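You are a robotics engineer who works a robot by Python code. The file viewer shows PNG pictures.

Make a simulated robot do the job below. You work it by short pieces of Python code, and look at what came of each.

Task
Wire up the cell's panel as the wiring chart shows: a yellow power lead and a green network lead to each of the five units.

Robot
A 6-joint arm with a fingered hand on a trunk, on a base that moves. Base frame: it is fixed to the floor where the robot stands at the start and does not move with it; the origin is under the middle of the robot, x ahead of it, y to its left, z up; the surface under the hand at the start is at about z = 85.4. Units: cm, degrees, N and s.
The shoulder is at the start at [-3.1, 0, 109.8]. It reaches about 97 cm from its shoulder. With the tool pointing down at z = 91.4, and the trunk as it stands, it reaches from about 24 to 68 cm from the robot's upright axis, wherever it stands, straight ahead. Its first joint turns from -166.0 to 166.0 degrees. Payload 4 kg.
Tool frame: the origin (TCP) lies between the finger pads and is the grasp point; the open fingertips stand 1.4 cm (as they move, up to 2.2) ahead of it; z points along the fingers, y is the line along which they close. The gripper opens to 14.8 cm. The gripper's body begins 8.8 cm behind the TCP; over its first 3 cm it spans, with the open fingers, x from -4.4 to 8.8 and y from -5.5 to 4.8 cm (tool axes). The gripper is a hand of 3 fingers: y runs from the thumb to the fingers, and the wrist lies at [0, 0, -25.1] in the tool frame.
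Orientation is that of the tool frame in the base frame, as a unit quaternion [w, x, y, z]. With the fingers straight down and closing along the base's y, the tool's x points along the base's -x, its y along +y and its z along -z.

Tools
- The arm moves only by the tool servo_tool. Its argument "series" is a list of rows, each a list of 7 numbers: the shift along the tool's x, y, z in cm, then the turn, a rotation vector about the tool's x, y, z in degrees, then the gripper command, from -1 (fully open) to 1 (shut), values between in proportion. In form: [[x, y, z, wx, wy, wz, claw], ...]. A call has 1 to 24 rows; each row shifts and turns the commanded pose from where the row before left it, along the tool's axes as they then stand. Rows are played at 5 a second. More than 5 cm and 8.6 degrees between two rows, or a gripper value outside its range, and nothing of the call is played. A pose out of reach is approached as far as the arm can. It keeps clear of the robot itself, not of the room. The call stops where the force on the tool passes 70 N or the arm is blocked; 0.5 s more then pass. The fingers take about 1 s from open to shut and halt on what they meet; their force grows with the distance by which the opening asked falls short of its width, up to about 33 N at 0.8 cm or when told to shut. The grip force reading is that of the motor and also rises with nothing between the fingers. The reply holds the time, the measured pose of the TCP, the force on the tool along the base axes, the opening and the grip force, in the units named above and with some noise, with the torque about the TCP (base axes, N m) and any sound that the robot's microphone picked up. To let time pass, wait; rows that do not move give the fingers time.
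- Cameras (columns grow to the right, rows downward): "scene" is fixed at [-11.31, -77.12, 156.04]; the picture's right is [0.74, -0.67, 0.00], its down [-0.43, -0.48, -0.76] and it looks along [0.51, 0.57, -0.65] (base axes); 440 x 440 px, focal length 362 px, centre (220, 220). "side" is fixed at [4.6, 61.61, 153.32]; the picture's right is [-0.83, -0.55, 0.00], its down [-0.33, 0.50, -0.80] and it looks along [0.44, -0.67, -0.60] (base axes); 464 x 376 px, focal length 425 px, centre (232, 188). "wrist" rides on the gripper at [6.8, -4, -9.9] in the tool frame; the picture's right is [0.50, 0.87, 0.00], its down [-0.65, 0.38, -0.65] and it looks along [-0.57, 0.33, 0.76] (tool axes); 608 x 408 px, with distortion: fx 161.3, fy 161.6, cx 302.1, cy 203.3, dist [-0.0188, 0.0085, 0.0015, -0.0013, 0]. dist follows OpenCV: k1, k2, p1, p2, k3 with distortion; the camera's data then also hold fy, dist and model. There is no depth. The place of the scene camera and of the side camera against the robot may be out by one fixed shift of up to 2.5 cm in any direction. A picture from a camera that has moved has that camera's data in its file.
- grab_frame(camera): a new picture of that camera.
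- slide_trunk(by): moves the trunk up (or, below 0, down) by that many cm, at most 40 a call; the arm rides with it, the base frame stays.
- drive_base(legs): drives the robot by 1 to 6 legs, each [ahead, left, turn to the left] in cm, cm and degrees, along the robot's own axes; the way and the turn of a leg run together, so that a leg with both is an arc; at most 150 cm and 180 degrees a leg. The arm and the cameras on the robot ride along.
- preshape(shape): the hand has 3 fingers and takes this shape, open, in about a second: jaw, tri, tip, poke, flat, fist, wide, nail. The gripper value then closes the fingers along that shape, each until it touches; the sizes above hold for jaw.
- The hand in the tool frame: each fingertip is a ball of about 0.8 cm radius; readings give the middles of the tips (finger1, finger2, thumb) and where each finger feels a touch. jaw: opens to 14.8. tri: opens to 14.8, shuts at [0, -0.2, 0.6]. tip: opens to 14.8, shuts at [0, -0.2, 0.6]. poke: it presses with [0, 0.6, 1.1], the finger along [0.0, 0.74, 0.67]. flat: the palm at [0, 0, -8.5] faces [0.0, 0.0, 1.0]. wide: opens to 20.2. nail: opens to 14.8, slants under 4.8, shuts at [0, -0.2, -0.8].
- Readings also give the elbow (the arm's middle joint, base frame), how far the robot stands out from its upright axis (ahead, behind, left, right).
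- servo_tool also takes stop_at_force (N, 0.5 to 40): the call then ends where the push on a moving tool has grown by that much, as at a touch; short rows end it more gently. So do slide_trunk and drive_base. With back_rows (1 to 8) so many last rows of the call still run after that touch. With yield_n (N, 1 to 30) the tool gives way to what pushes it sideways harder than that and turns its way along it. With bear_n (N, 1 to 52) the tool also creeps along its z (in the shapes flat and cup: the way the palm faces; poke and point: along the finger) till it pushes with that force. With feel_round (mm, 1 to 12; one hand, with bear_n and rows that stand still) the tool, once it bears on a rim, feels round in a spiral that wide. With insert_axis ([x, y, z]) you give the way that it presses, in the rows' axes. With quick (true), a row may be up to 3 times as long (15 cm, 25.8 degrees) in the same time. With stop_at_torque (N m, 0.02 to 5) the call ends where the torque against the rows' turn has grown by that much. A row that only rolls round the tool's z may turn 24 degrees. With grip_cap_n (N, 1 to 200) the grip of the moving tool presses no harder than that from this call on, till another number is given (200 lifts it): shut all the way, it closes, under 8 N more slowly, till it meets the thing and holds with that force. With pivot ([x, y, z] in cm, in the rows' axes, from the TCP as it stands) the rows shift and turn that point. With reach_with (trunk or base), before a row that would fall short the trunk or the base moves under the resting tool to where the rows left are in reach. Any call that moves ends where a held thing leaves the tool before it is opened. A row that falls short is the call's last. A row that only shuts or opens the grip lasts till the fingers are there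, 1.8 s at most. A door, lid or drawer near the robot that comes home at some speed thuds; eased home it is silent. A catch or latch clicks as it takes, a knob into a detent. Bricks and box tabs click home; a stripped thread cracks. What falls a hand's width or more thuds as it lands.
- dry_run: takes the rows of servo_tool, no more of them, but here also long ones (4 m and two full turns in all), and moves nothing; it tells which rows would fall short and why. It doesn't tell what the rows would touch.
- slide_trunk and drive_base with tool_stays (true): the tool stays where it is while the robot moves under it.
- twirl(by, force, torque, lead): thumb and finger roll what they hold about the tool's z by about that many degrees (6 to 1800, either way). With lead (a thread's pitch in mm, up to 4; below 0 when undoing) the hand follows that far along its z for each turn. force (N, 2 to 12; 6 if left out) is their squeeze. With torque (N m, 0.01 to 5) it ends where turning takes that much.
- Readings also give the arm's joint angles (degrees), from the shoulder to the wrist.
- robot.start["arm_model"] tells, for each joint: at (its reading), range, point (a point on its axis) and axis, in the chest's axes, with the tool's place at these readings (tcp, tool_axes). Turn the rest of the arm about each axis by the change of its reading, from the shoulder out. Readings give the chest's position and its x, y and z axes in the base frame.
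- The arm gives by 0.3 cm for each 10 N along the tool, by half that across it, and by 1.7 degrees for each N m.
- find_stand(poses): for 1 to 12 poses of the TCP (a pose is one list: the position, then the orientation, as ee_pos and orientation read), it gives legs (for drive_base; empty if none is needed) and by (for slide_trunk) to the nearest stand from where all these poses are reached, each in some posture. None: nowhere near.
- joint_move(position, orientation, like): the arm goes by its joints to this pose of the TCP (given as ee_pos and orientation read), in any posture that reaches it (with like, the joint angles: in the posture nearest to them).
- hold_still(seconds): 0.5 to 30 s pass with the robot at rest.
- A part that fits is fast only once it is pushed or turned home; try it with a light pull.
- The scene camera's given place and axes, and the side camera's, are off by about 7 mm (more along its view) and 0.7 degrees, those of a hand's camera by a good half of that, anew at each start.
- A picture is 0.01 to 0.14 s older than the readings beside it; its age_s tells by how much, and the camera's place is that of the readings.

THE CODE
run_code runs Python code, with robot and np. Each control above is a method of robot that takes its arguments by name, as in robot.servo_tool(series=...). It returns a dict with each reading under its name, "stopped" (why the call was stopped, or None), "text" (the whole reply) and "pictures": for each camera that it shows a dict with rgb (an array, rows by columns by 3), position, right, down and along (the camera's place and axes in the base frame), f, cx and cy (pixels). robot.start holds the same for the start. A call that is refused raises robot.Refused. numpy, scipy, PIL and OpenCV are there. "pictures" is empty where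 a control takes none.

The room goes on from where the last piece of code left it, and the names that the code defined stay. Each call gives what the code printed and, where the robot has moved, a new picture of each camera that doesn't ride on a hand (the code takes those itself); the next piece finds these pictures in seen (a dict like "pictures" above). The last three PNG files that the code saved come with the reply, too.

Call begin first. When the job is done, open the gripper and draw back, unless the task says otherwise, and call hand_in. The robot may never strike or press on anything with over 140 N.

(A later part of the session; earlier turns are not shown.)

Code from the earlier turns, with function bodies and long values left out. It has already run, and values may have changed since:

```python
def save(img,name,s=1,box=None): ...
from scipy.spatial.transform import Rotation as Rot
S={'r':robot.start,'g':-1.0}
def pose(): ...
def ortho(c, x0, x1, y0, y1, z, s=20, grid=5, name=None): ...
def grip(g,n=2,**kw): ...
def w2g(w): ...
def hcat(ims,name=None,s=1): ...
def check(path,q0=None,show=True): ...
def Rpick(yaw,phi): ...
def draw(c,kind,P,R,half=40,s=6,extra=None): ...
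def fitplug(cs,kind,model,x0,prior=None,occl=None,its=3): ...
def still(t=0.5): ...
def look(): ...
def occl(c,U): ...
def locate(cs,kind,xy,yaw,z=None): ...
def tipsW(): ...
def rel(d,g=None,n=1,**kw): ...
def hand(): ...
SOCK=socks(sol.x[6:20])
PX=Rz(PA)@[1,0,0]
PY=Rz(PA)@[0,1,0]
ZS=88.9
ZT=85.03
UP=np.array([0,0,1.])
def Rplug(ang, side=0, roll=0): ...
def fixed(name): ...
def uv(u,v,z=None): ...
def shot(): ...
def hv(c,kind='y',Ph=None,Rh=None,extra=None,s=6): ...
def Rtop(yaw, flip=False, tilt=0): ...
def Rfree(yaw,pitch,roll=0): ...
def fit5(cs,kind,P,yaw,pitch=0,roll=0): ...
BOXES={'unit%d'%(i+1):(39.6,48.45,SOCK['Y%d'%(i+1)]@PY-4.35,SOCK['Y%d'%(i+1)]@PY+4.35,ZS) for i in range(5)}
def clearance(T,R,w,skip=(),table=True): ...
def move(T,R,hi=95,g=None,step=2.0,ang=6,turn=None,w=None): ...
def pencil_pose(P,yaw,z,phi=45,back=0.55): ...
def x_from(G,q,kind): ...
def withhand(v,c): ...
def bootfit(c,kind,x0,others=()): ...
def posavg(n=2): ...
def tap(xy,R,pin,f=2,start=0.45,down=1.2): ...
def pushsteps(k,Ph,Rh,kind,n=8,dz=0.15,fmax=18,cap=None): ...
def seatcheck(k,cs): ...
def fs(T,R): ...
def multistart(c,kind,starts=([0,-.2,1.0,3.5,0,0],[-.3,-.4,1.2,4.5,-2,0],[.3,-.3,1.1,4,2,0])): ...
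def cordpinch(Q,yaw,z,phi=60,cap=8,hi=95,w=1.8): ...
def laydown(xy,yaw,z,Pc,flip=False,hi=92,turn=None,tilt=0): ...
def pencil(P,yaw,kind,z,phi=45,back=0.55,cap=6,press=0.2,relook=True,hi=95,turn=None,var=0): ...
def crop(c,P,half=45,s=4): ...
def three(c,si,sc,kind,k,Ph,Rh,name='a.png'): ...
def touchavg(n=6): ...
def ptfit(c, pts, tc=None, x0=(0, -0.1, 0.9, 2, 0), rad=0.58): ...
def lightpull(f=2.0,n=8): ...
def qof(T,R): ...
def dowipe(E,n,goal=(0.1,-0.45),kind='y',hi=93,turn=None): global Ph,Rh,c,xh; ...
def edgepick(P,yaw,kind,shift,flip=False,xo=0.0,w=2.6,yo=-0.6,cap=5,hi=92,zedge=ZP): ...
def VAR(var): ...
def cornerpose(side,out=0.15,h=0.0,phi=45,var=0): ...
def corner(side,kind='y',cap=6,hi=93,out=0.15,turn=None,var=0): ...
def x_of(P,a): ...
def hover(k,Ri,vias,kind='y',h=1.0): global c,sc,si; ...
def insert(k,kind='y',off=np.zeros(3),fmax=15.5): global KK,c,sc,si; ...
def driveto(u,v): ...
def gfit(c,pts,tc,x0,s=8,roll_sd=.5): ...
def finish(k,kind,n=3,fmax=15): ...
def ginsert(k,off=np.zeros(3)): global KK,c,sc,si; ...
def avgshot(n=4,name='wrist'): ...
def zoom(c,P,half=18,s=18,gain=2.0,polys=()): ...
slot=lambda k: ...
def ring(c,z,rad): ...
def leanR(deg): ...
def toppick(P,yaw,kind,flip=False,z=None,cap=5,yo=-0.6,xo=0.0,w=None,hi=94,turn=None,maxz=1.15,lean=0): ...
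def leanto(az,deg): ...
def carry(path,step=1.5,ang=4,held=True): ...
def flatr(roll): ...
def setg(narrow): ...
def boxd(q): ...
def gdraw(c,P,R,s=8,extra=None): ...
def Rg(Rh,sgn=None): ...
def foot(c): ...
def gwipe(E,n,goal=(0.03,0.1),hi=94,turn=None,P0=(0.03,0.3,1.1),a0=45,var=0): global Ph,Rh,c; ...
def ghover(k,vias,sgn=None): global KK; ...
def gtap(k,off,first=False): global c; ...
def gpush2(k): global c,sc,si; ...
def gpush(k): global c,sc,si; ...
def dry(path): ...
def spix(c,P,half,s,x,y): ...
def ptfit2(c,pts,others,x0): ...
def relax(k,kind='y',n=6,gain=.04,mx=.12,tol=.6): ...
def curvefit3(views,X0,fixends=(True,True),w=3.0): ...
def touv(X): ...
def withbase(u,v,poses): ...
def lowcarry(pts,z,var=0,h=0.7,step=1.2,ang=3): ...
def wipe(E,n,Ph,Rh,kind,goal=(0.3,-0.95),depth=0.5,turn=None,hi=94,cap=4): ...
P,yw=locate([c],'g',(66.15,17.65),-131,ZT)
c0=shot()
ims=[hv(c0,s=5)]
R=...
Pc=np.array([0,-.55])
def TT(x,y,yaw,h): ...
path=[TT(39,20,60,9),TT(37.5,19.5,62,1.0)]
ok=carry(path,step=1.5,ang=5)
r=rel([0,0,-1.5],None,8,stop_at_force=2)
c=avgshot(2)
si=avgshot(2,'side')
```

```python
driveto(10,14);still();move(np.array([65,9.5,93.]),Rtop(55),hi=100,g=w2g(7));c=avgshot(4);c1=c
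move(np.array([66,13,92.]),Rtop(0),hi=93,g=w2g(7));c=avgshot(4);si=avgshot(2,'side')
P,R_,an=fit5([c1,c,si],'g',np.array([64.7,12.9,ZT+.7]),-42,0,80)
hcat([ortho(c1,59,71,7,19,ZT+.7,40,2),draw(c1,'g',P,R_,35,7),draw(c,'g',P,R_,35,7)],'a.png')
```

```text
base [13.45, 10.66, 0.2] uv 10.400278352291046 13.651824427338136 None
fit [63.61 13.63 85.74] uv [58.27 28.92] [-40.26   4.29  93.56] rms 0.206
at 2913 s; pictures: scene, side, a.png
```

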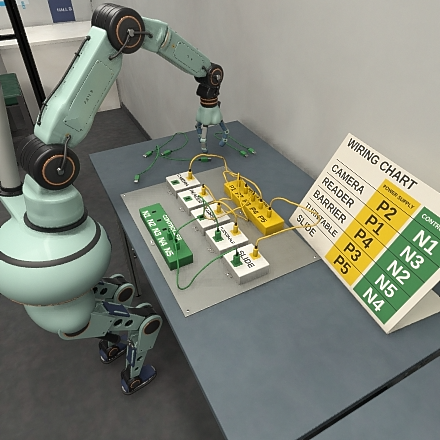

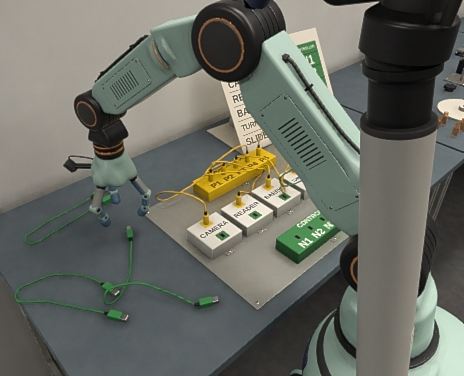

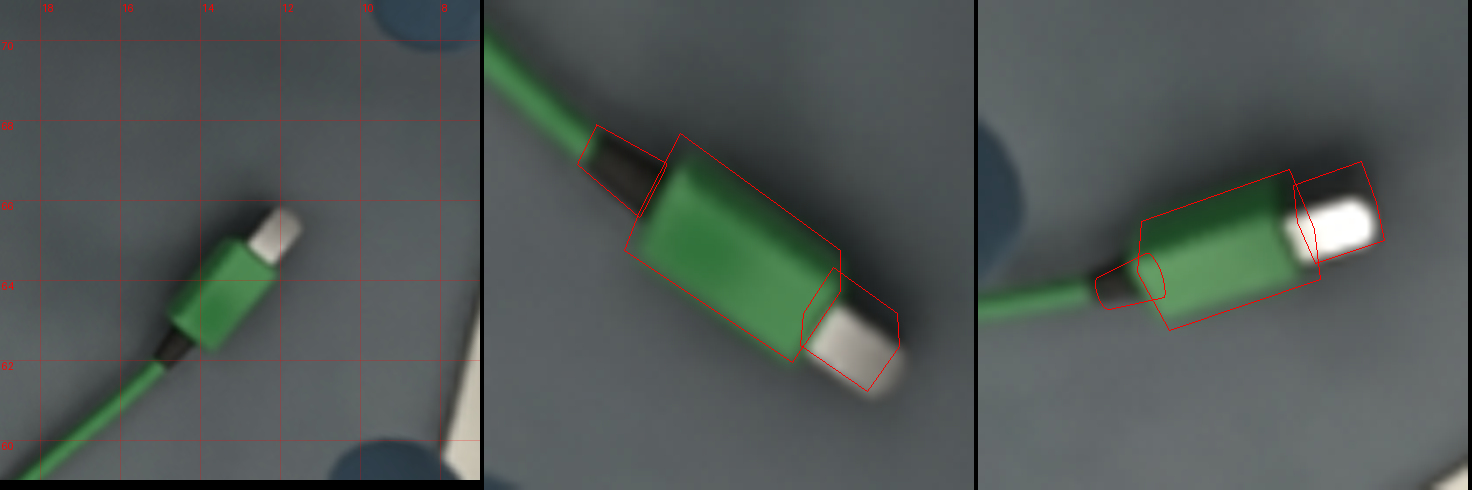

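```python
setg(True)
def locn(cs,xy,yaw,z):
    m=lambda x:(np.array([x[0],x[1],z+.74]),Rfree(x[2]*10,0,90))
    x,e=fitplug(cs,'g',m,[xy[0],xy[1],yaw/10],occl=occl);P,R=m(x);print('plug',P,'yaw %.1f'%(x[2]*10),'rms %.3f'%e);return P,x[2]*10
P,yw=locn([c1,c],P[:2],-40,ZT)
T,R=pencil_pose(P,yw,ZT);print(qof(T,R));move(T+UP*5,R,96,g=w2g(5.5),w=5.5);c=look();P2,y2=locn([c],P[:2],yw,ZT);draw(c,'g',P2,Rfree(y2,0,90),35,7).save('b.png')
if np.linalg.norm(P-P2)<.5:
    ok=pencil((P+P2)/2,(yw+y2)/2,'g',ZT,relook=False,hi=90,cap=7);print(ok)
```

```text
plug [63.64 13.64 85.77] yaw -40.4 rms 0.217
(array([-20.,  29.,   0., 120., -96.,  41., -33.]), np.float64(0.0), 27)
plug [63.76 13.78 85.77] yaw -40.2 rms 0.104
clear [(4.24, 'panel', 'f1.1'), (6.55, 'unit1', 'f1.2')]
down [0.92 0.91 2.77] [[1.23, 1.2, 1.37], [-1.29, 1.27, 1.37], None]
tips [[1.06, 0.54, 0.64], [-1.32, 0.55, 0.65], [0.02, -0.78, 0.44]] w 0.85 gf 7.4 F [0.16, 0.02, -0.2] {'touch': [[0.55, 0.48, 0.62], [-0.65, 0.63, 0.52], [-0.05, -0.36, 0.79]]} None
True
at 2940 s; pictures: scene, side, b.png, a.png
```

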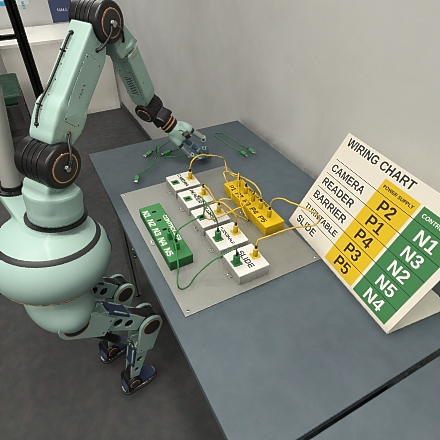

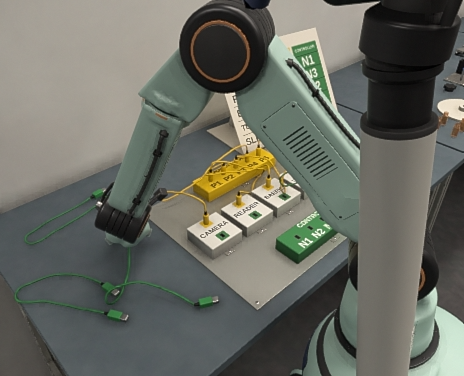

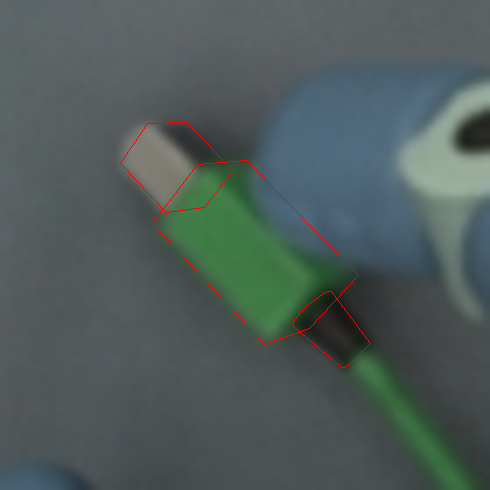

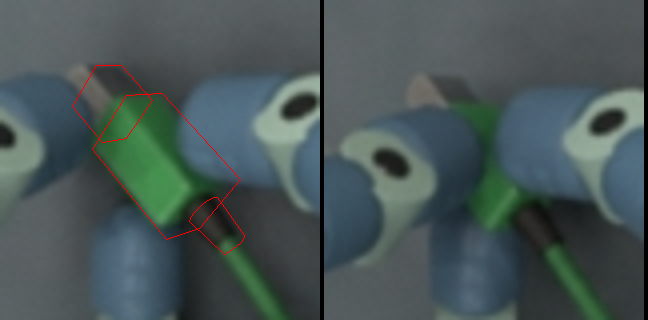

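```python
p0,R0=pose();path=[(p0+[-1,1,5],R0),(np.array([58,15,96.]),Rpick(-70,70))];print(check(path));ok=carry(path,step=1.5,ang=5)
driveto(2,11);still();hand();print(pose()[0])
ok=gwipe(uv(42.5,BOXES['unit1'][3],ZS),-PY,hi=95,P0=(-.05,0.25,1.1));print(ok);si=fixed('side');ortho(si,30,75,0,40,ZT+.3,14,5,'a.png');
```

```text
[62.5 15.  93.6] [-22.  19.   0. 121. -85.  43. -46.] margin 26 err 0.00 j6min 43
[58. 15. 96.] [-16.  15.   0. 108. -30.  50. -74.] margin 33 err 0.00 j6min 44
True
goto: err 0.48 cm 0.3 deg pos [62.22, 15.31, 93.88] F [-0.4, -0.5, -0.9] w 0.85 gf 7.1 q [-22.6, 19.0, 0.0, 120.9, -84.6, 42.8, -45.8] stop: None
base [4.18, 10.77, -0.1] uv 1.3903284346025988 11.46875262807318 None
tips [[1.06, 0.54, 0.64], [-1.32, 0.55, 0.65], [0.02, -0.78, 0.44]] w 0.86 gf 6.9 F [0.46, 0.29, -0.22] {'touch': [[0.61, 0.59, 0.55], [-0.77, 0.58, 0.52], [0.0, -0.32, 0.75]]} None
[49.13 14.12 95.74]
wipe dist 1.41 [(1.06, 'unit1', 'f3.0tip'), (3.83, 'Y1', 'f3.1')]
goto: err 0.19 cm 0.1 deg pos [46.39, 9.48, 92.04] F [-0.1, 0.9, 0.7] w 0.84 gf 4.3 q [1.3, 15.6, 0.0, 112.2, 0.3, 42.6, -74.0] stop: stopped in row 2: the held thing left the tool; the commanded pose is now the measured one
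tips [[1.18, 0.45, 0.58], [-1.32, 0.55, 0.65], [-0.08, -0.78, 0.27]] w 0.84 gf 4.1 F [0.24, 0.71, 0.25] {'touch': [[0.62, 0.44, 0.63], [-0.74, 0.53, 0.66], None]} None
tips [[1.05, 0.32, 0.61], [-1.24, 0.43, 0.57], [0.05, -0.68, 0.34]] w 0.77 gf 7.7 F [0.02, -0.21, -0.26] {'touch': [[0.66, 0.38, 0.64], [-0.71, 0.36, 0.66], [0.03, -0.06, 0.63]]} None
True
at 2961 s; pictures: scene, side, b.png, c.png, a.png
```

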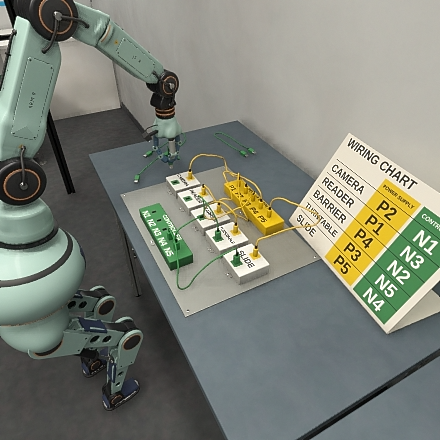

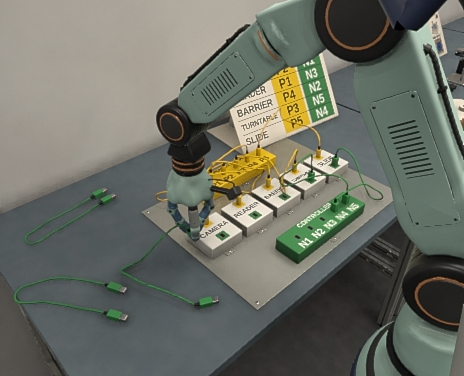

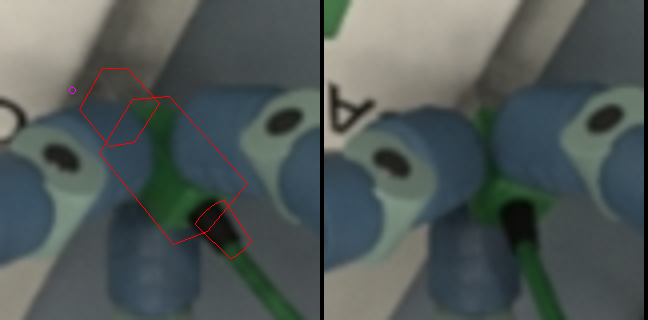

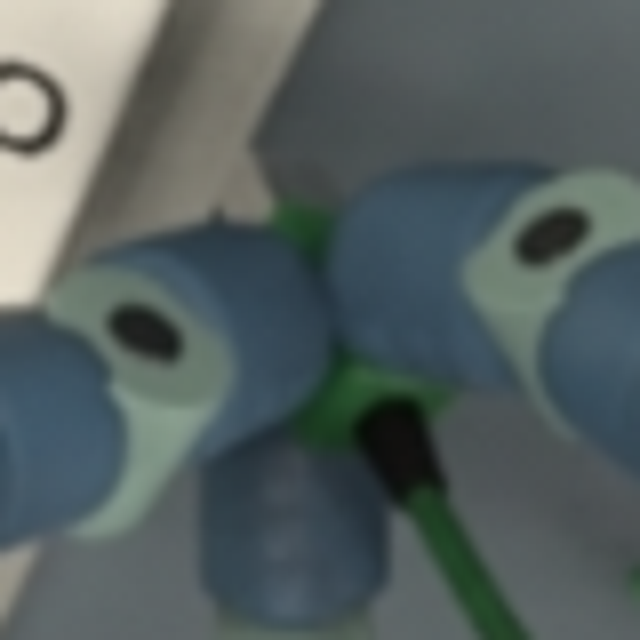

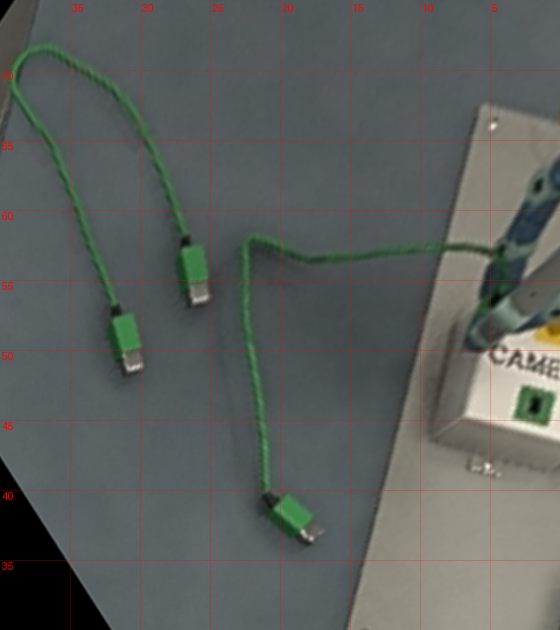

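```python
Ph=np.array([-.03,.3,1.4]);Rh=Rplug(18)
Ri=Rg(Rh,None);p0,R0=pose()
for sg_ in (1,-1):
    Rr=Rg(Rh,sg_);print(sg_,Rr@[0,-1,0])
Ri=min([Rg(Rh,s_) for s_ in (1,-1)],key=lambda R:(R@[0,-1,0])@PX)
T=SOCK['G2']-Ri@(Ph+2.45*Rh[:,0]);print(clearance(T-UP*1.15,Ri,1.0),qof(T,Ri))
path=[(p0+UP*3,R0),(uv(40,14,98),Rtop(120)),(T+UP*3.5+PY*1.5,Ri),(T+UP*1.5+PY*2.3,Ri)];print(check(path));ok=carry(path,step=1.5,ang=5)
c=avgshot(4);tc,tp_=touchavg(4);print(tc,tp_);si=avgshot(2,'side');sc=avgshot(2,'scene');Pw=c['tp']+c['tR']@Ph
hcat([hv(dict(c,rgb=np.clip(c['rgb']*1.3,0,255).astype(np.uint8)),s=8),zoom(si,Pw,16,14,1.2),zoom(sc,Pw,16,14,1.2)],'a.png')
```

```text
1 [-0.92  0.23 -0.31]
-1 [ 0.92 -0.23 -0.31]
[(0.77, 'unit2', 'f3.0tip'), (4.0, 'Y2', 'f2.0tip')] (array([ 23.,   5.,   0., 133.,  22.,  17., -29.]), np.float64(0.0), 14)
[46.8 11.2 97.1] [ -1.  11.   0. 109.  -0.  50. -71.] margin 38 err 0.00 j6min 50
[42.2  3.7 98. ] [ 10.   5.   0. 116.   2.  49. -41.] margin 31 err 0.00 j6min 49
[41.1 -3.2 96.1] [ 21.   0.   0. 131.  14.  23. -18.] margin 16 err 0.00 j6min 23
[41.3 -2.5 94.1] [ 20.   2.   0. 132.  15.  19. -18.] margin 15 err 0.00 j6min 19
True
[[ 0.61  0.41  0.57]
 [-0.69  0.48  0.6 ]
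 [-0.03 -0.08  0.6 ]] [[ 0.99  0.42  0.6 ]
 [-1.26  0.54  0.58]
 [-0.01 -0.68  0.44]]
at 2970 s; pictures: scene, side, a.png
```

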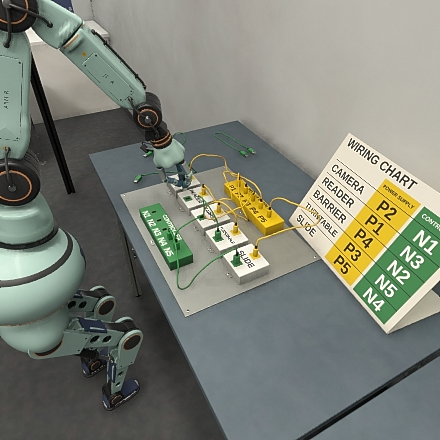

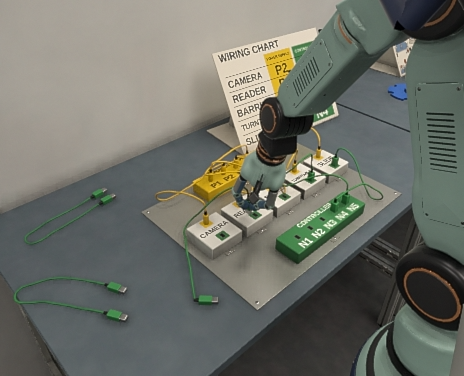

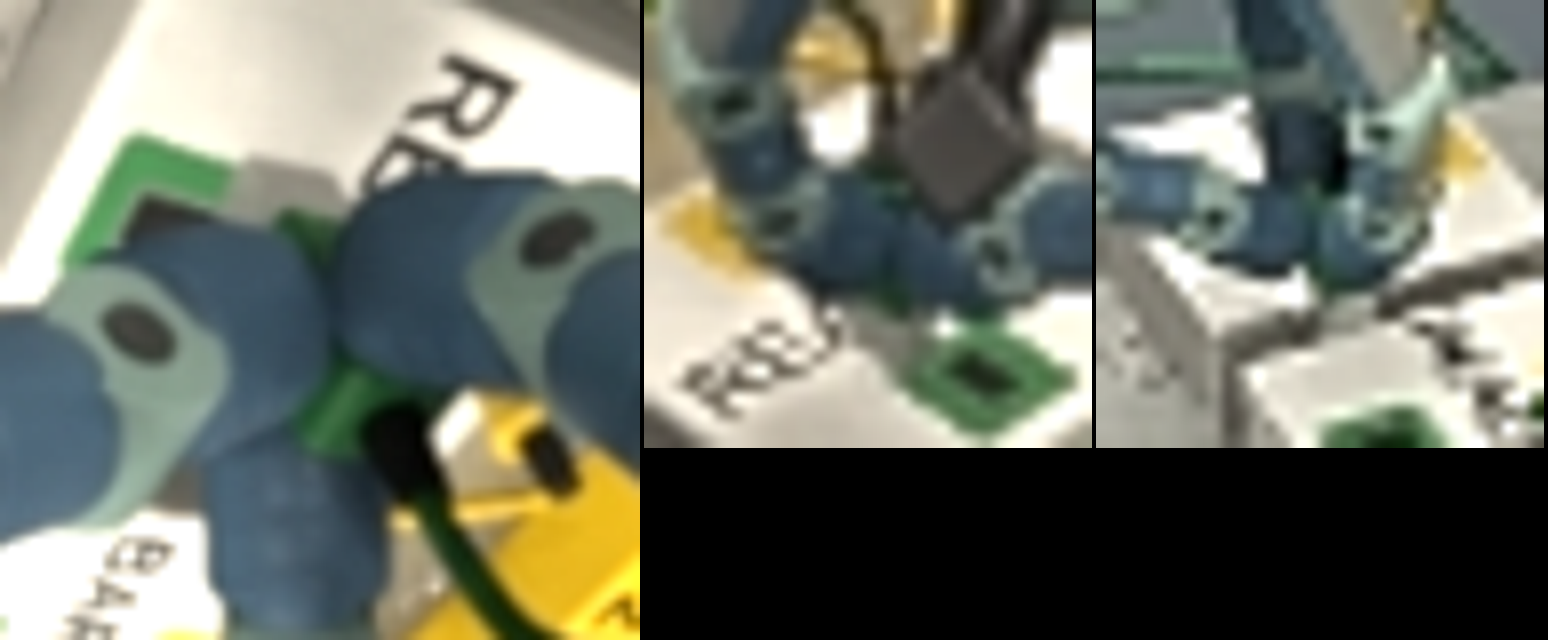

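```python
Ph,Rh,xh=gfit(c,dict(tFR=(243,152),tBR=(331,175),tFL=(217,213),fTR=(280,208),rTL=(297,437),rTR=(345,370),boot=(422,492)),tc,[0,.4,1.3,2.0,0,0],roll_sd=.3)
Pw=c['tp']+c['tR']@Ph;Rw=c['tR']@Rh
hcat([gdraw(dict(c,rgb=np.clip(c['rgb']*1.3,0,255).astype(np.uint8)),Ph,Rh),draw(si,'g',Pw,Rw@Rot.from_euler('x',90,degrees=True).as_matrix(),16,14),draw(sc,'g',Pw,Rw@Rot.from_euler('x',90,degrees=True).as_matrix(),16,14)],'a.png')
```

```text
gfit [-0.13  0.31  1.37 20.35 -3.31 -2.06] res [ 0.82  0.38  0.15  0.26  0.43 -0.44 -0.81 -1.3   0.81  1.45  1.64 -1.21  0.16 -0.74  2.22  0.12 -1.83 -0.69] tip [-0.28 -0.54  3.67]
at 2970 s; pictures: a.png
```

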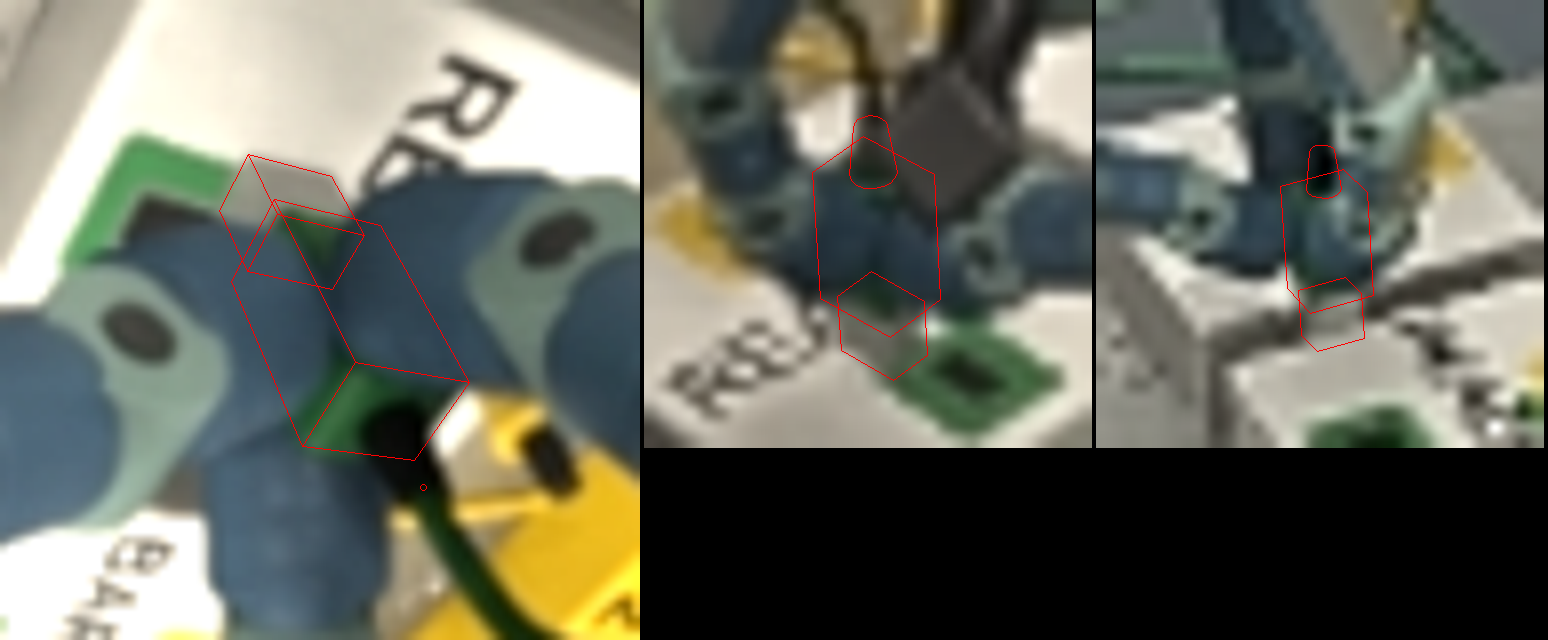

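```python
ghover('G2',[pose()[0]+UP*1.5])
```

```text
[(0.64, 'unit2', 'f3.0tip'), (3.69, 'ctl', 'f3.1')] (array([ 25.,   5.,   0., 134.,  39.,  16., -44.]), np.float64(0.0), 13)
tips [[0.99, 0.42, 0.6], [-1.26, 0.54, 0.58], [-0.01, -0.68, 0.44]] w 0.87 gf 7.9 F [-0.14, -0.08, -0.12] {'touch': [[0.58, 0.39, 0.62], [-0.63, 0.53, 0.59], [-0.03, -0.13, 0.58]]} None
sockoff None
tap at [0. 0.] -> tip off [-0.06 -0.04 -0.33] F [ 0.26 -0.51 -0.2 ] stopped
at 2981 s; pictures: scene, side, a.png
```

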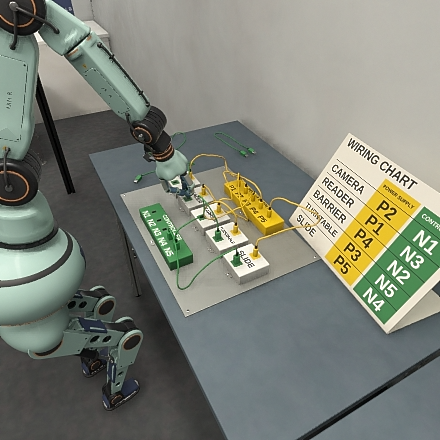

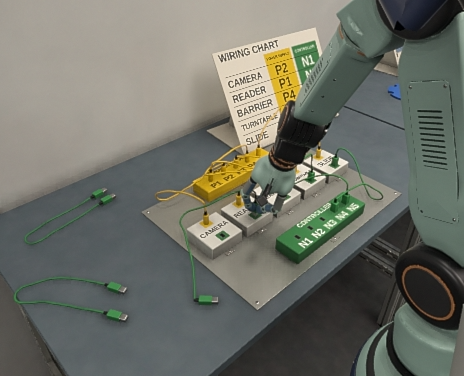

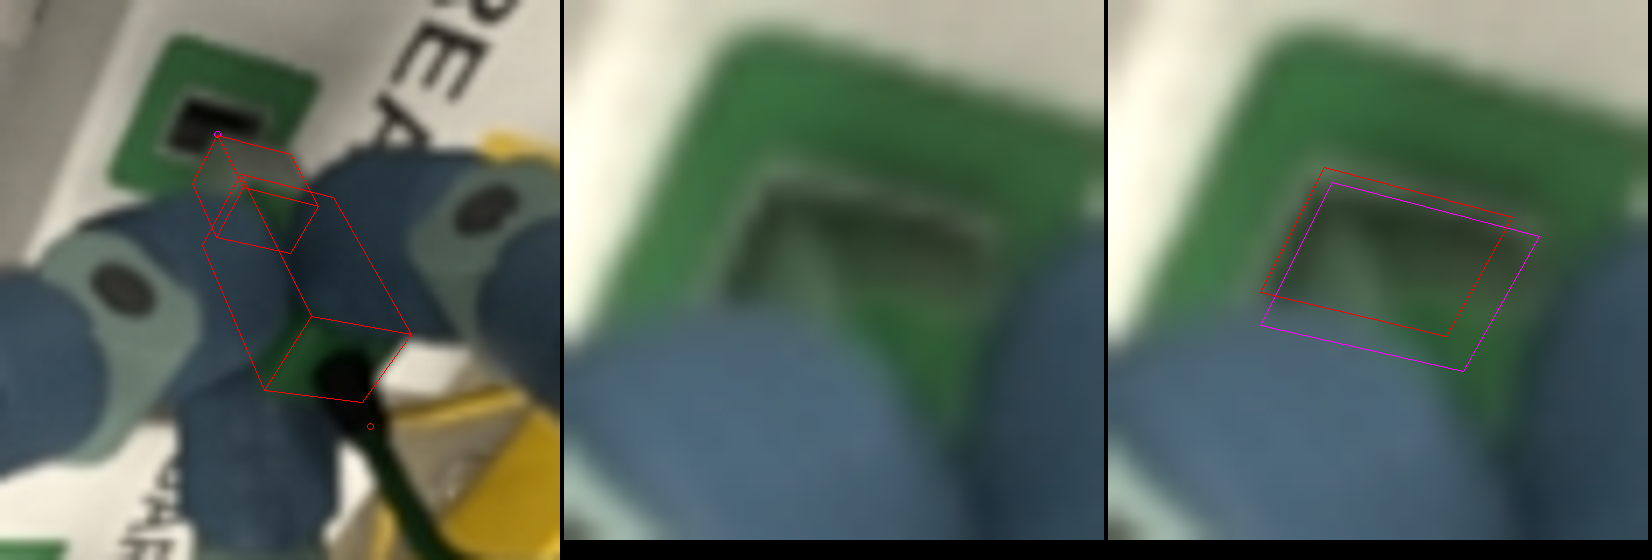

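```python
print(gpush('G2'));save(c['rgb'],'c.png',2)
```

```text
tip [-0.05  0.05 -0.32] F [-0.28 -0.7   2.58] gf 7.6 tips [ 0.99  0.42  0.6  -1.26  0.54  0.58  0.1  -0.83  0.35] []
tip [-0.11  0.03 -0.56] F [-0.23 -0.74  3.  ] gf 7.5 tips [ 0.99  0.42  0.6  -1.25  0.46  0.59  0.1  -0.83  0.35] []
tip [-0.03 -0.12 -0.63] F [-0.54 -0.3   4.04] gf 7.8 tips [ 0.99  0.42  0.6  -1.25  0.46  0.59  0.1  -0.83  0.35] []
tip [-0.1  -0.05 -0.92] F [-0.81 -0.78  7.  ] gf 7.8 tips [ 0.99  0.42  0.6  -1.18  0.5   0.51  0.1  -0.83  0.35] []
tip [-0.12 -0.03 -0.92] F [-0.82  0.06  8.54] gf 8.0 tips [ 0.99  0.42  0.6  -1.18  0.5   0.51 -0.02 -0.69  0.44] []
deep 0.92
tip [-0.17 -0.09 -1.12] F [-1.05  0.03 10.65] gf 12.1 tips [ 1.1   0.38  0.44 -1.18  0.5   0.51 -0.03 -0.58  0.36] []
tip [-0.11 -0.05 -1.31] F [-1.22  0.18  9.14] gf 12.0 tips [ 1.1   0.38  0.44 -1.18  0.5   0.51 -0.03 -0.58  0.36] []
tip [-0.11 -0.06 -1.44] F [-0.65  0.38  8.65] gf 12.1 tips [ 1.1   0.38  0.44 -1.18  0.5   0.51 -0.03 -0.58  0.36] ['heard: snap']
tip [-0.01  0.03 -1.62] F [-2.71  0.58 13.2 ] gf 12.3 tips [ 1.1   0.38  0.44 -1.18  0.5   0.51  0.   -0.57  0.28] []
tip [-0.06 -0.1  -1.44] F [-2.44  1.62 16.15] gf 12.0 tips [ 1.1   0.38  0.44 -1.18  0.5   0.51  0.   -0.57  0.28] []
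pull F [-1.35, -0.08, -2.94] after 3 steps
True
at 2999 s; pictures: scene, side, a.png, c.png
```

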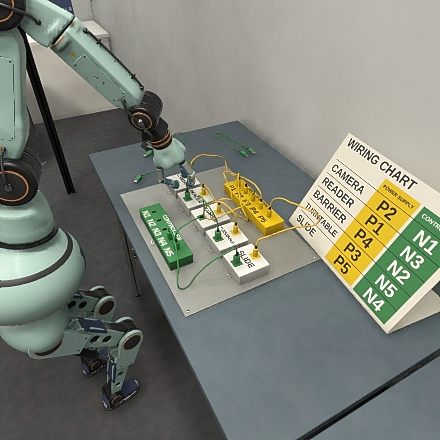

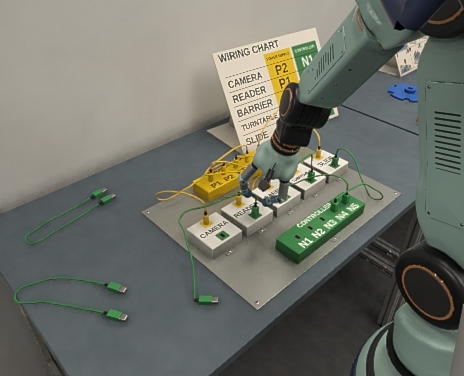

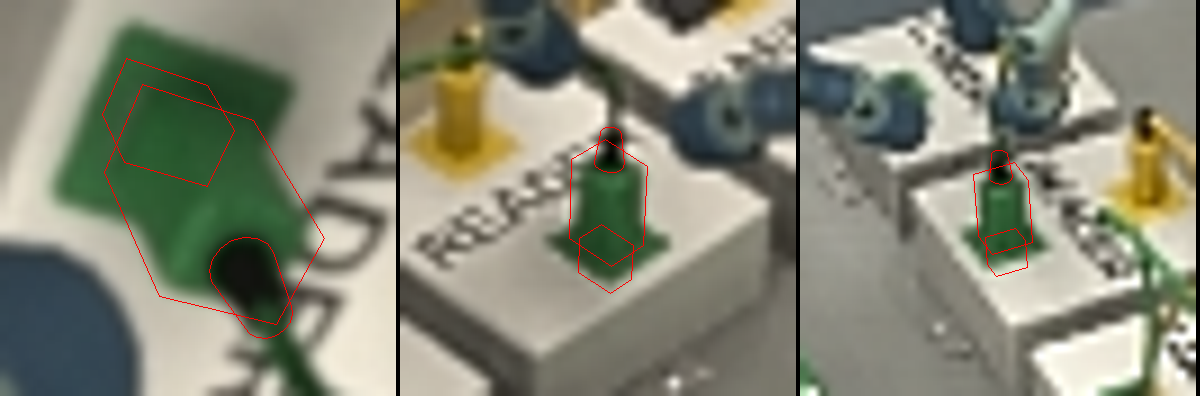

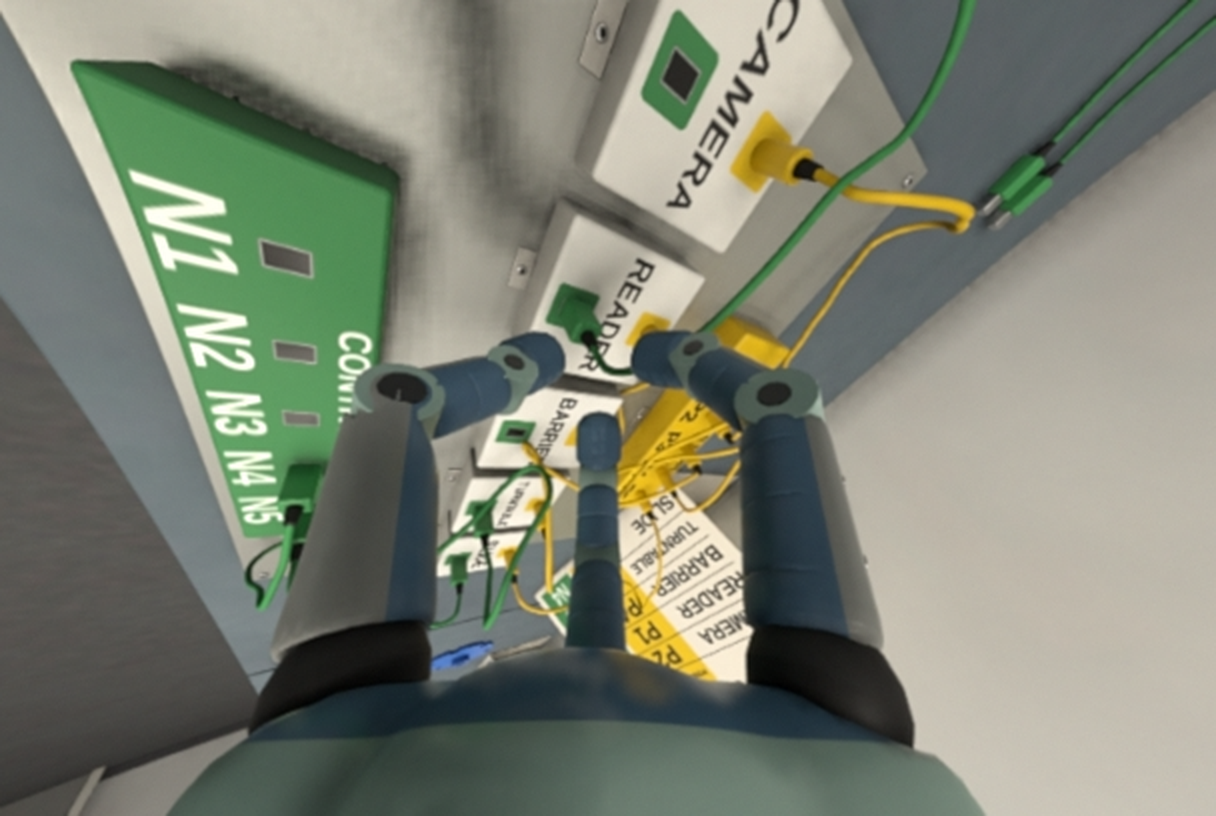

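```python
r=rel(UP*8,None,4,stop_at_force=3);setg(False)
move(np.array([38,16,94.]),Rtop(60),hi=106,g=w2g(7));c=avgshot(4);si=avgshot(2,'side')
hcat([ortho(c,30,48,10,28,ZT+.6,32,2),zoom(si,np.array([45,8,90.]),75,4,1.1)],'a.png')
```

```text
goto: err 0.44 cm 0.6 deg pos [37.74, 15.91, 105.66] F [0.6, -0.7, -0.1] w 7.13 gf 0.1 q [-10.0, -6.8, 0.0, 117.4, -2.7, 60.0, 41.0] stop: None
at 3007 s; pictures: scene, side, a.png
```

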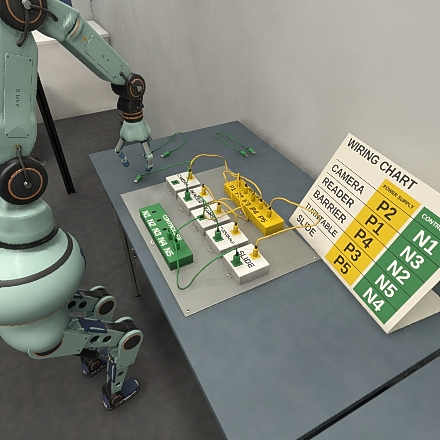

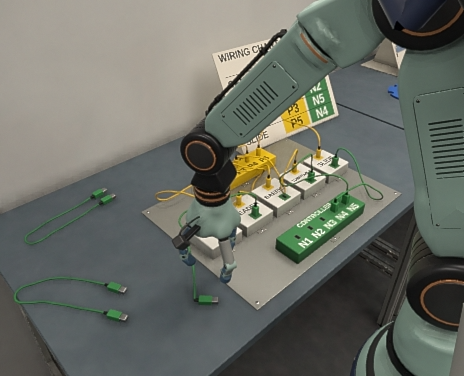

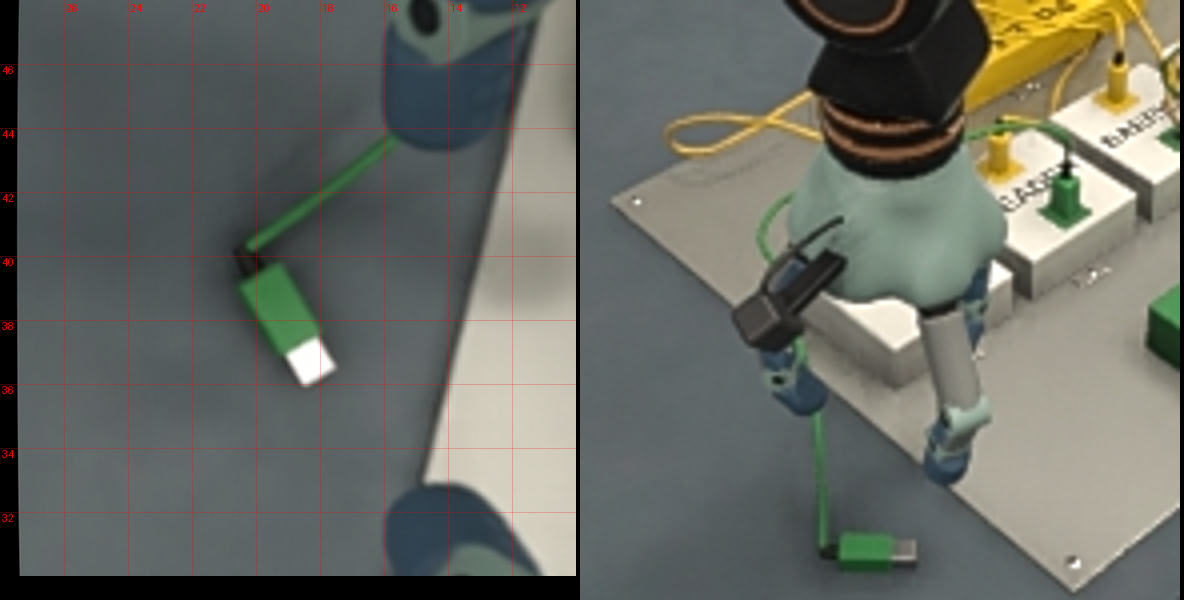

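```python
P,yw=locate([c],'g',(38.4,19.3),-151,ZT);T,R=pencil_pose(P,yw,ZT);print(qof(T,R))
ok=pencil(P,yw,'g',ZT,hi=97,cap=7);print(ok)
```

```text
plug [38.41 19.36 85.61] yaw -149.6 rms 0.076
(array([-19.,  42.,   0.,  89., -11.,  85.,  -5.]), np.float64(0.0), 30)
clear [(4.44, 'panel', 'f2.0tip'), (7.52, 'unit1', 'f2.1')]
plug [38.38 19.25 85.61] yaw -151.1 rms 0.143
down [0.77 0.84 2.59] [[1.15, 1.25, 1.46], [-1.19, 1.15, 1.36], None]
tips [[1.18, 0.54, 0.55], [-1.16, 0.59, 0.61], [-0.02, -0.76, 0.45]] w 0.98 gf 7.0 F [-0.09, 0.01, -0.35] {'touch': [[0.67, 0.52, 0.59], [-0.57, 0.44, 0.52], [-0.03, -0.25, 0.74]]} None
True
at 3025 s; pictures: scene, side, a.png
```

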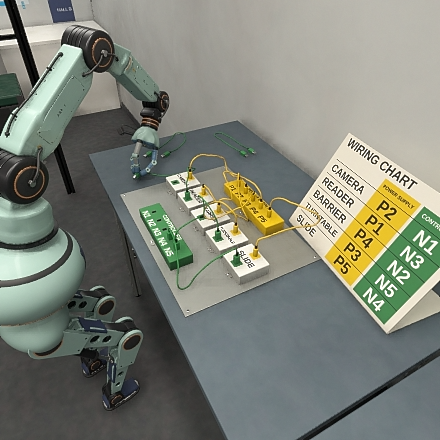

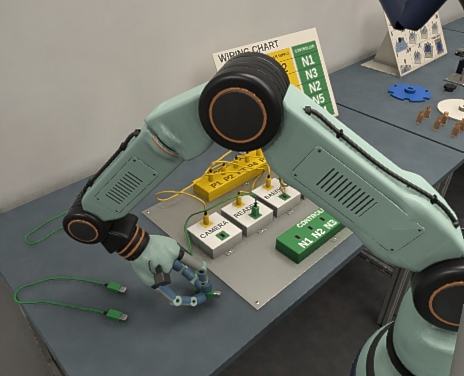

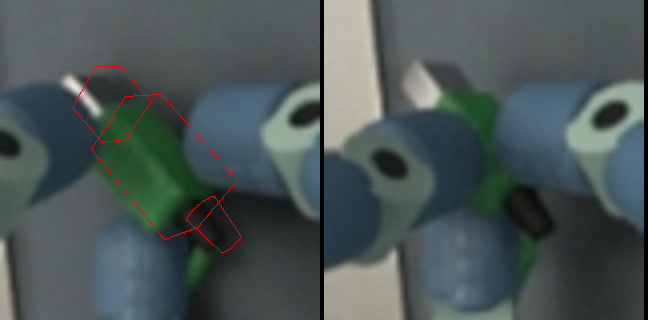

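```python
p0,R0=pose();path=[(p0+[0,0,4],R0),(uv(36,19,94),Rpick(-140,70))];print(check(path));ok=carry(path,step=1.5,ang=5)
c=avgshot(4);tc,tp_=touchavg(4);print(tc,tp_)
bright=lambda c,g=1.3:dict(c,rgb=np.clip(c['rgb']*g,0,255).astype(np.uint8))
hv(bright(c),s=8).save('a.png');save(c['rgb'],'c.png',2)
```

```text
[39.  19.6 92.6] [-19.  36.   0.  89. -10.  91.  -6.] margin 24 err 0.00 j6min 91
[39.6  9.5 94. ] [ -6.  15.   0. 112. -14.  61. -25.] margin 35 err 0.00 j6min 61
True
[[ 0.71  0.5   0.59]
 [-0.58  0.53  0.59]
 [-0.01 -0.31  0.8 ]] [[ 1.18  0.47  0.58]
 [-1.16  0.59  0.61]
 [-0.02 -0.76  0.45]]
at 3030 s; pictures: scene, side, a.png, c.png
```

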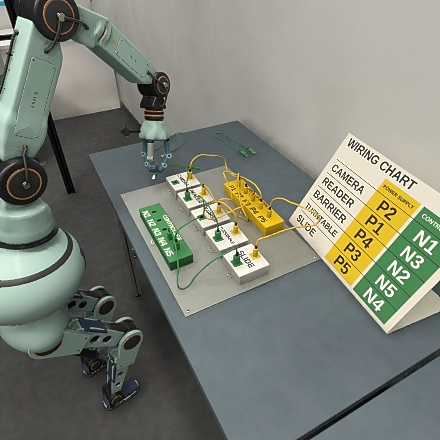

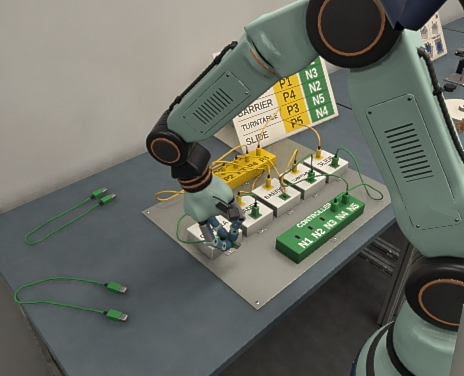

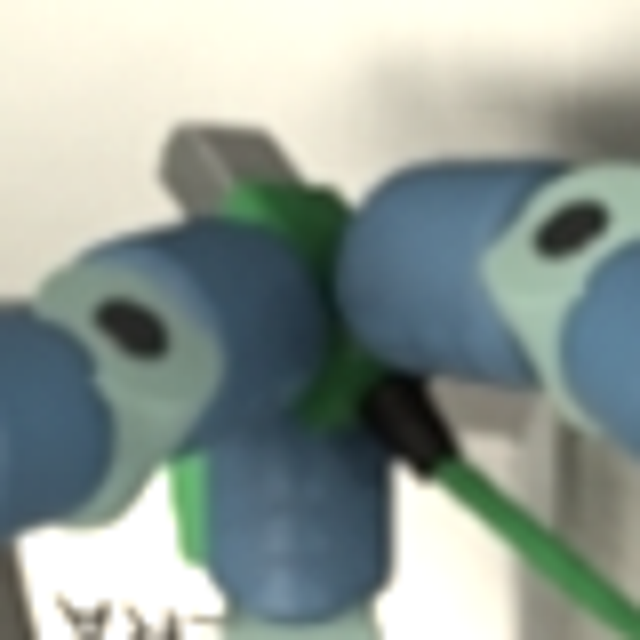

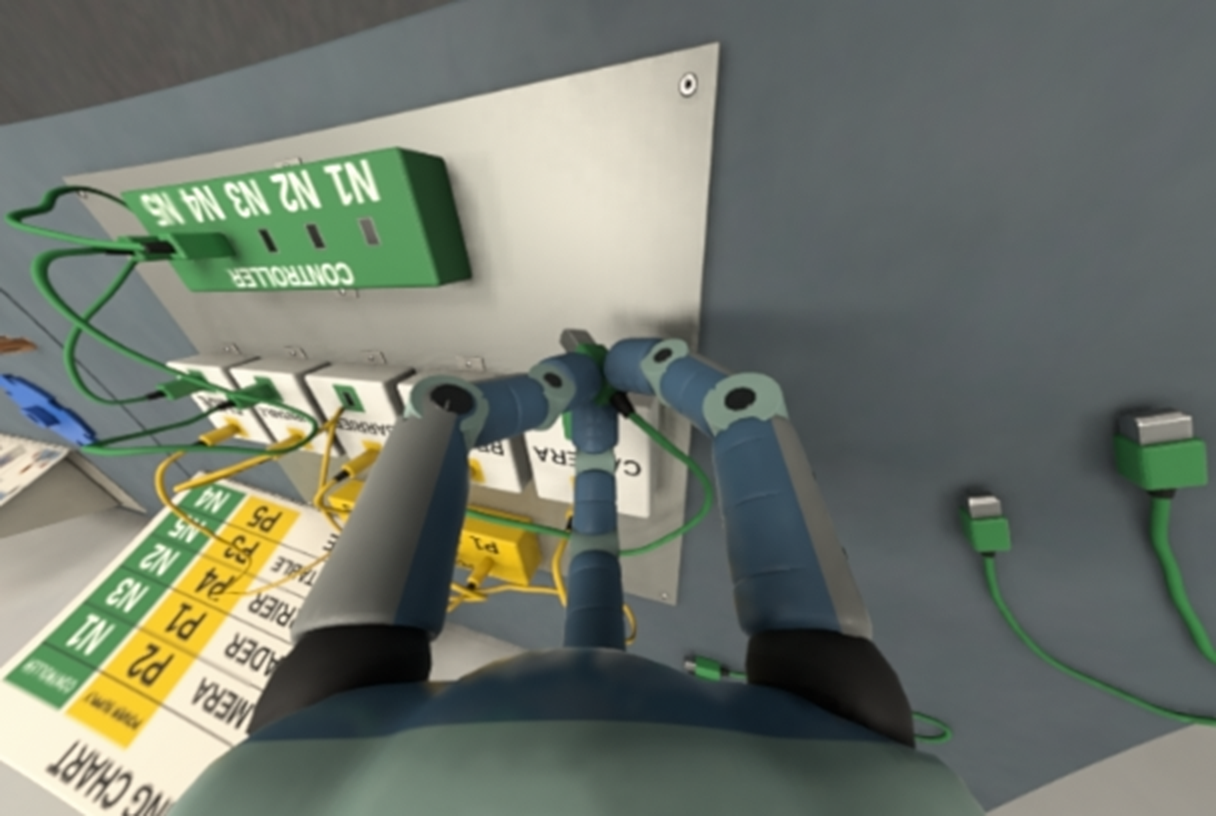

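```python
ims=[]
for nar in (False,True):
    setg(nar);Ph,Rh,xh=gfit(c,dict(tFR=(180,124),tBR=(266,128),tFL=(155,167),fTR=(238,183),fBR=(337,190),rTL=(300,428),boot=(440,467)),tc,[0,.3,1.2,4.0,0,0],roll_sd=1.0);ims.append(gdraw(bright(c),Ph,Rh))
hcat(ims,'a.png')
```

```text
gfit [-0.03 -0.09  1.44 34.7  -3.36  1.56] res [ 3.41 -1.75 -1.54 -0.79  0.39  4.53  1.24 -2.58 -2.11 -1.82  1.12  1.83 -0.57 -0.88 -0.64 -2.31 -0.95  0.16] tip [-0.18 -1.48  3.45]
gfit [-0.02 -0.03  1.52 35.44 -2.02  0.43] res [ 1.32 -0.74  0.06  0.43  0.46  1.54 -0.16 -1.55 -0.79 -0.95  1.61  0.35  0.2  -0.92  2.15  0.14 -1.49  0.04] tip [-0.11 -1.45  3.51]
at 3030 s; pictures: a.png
```

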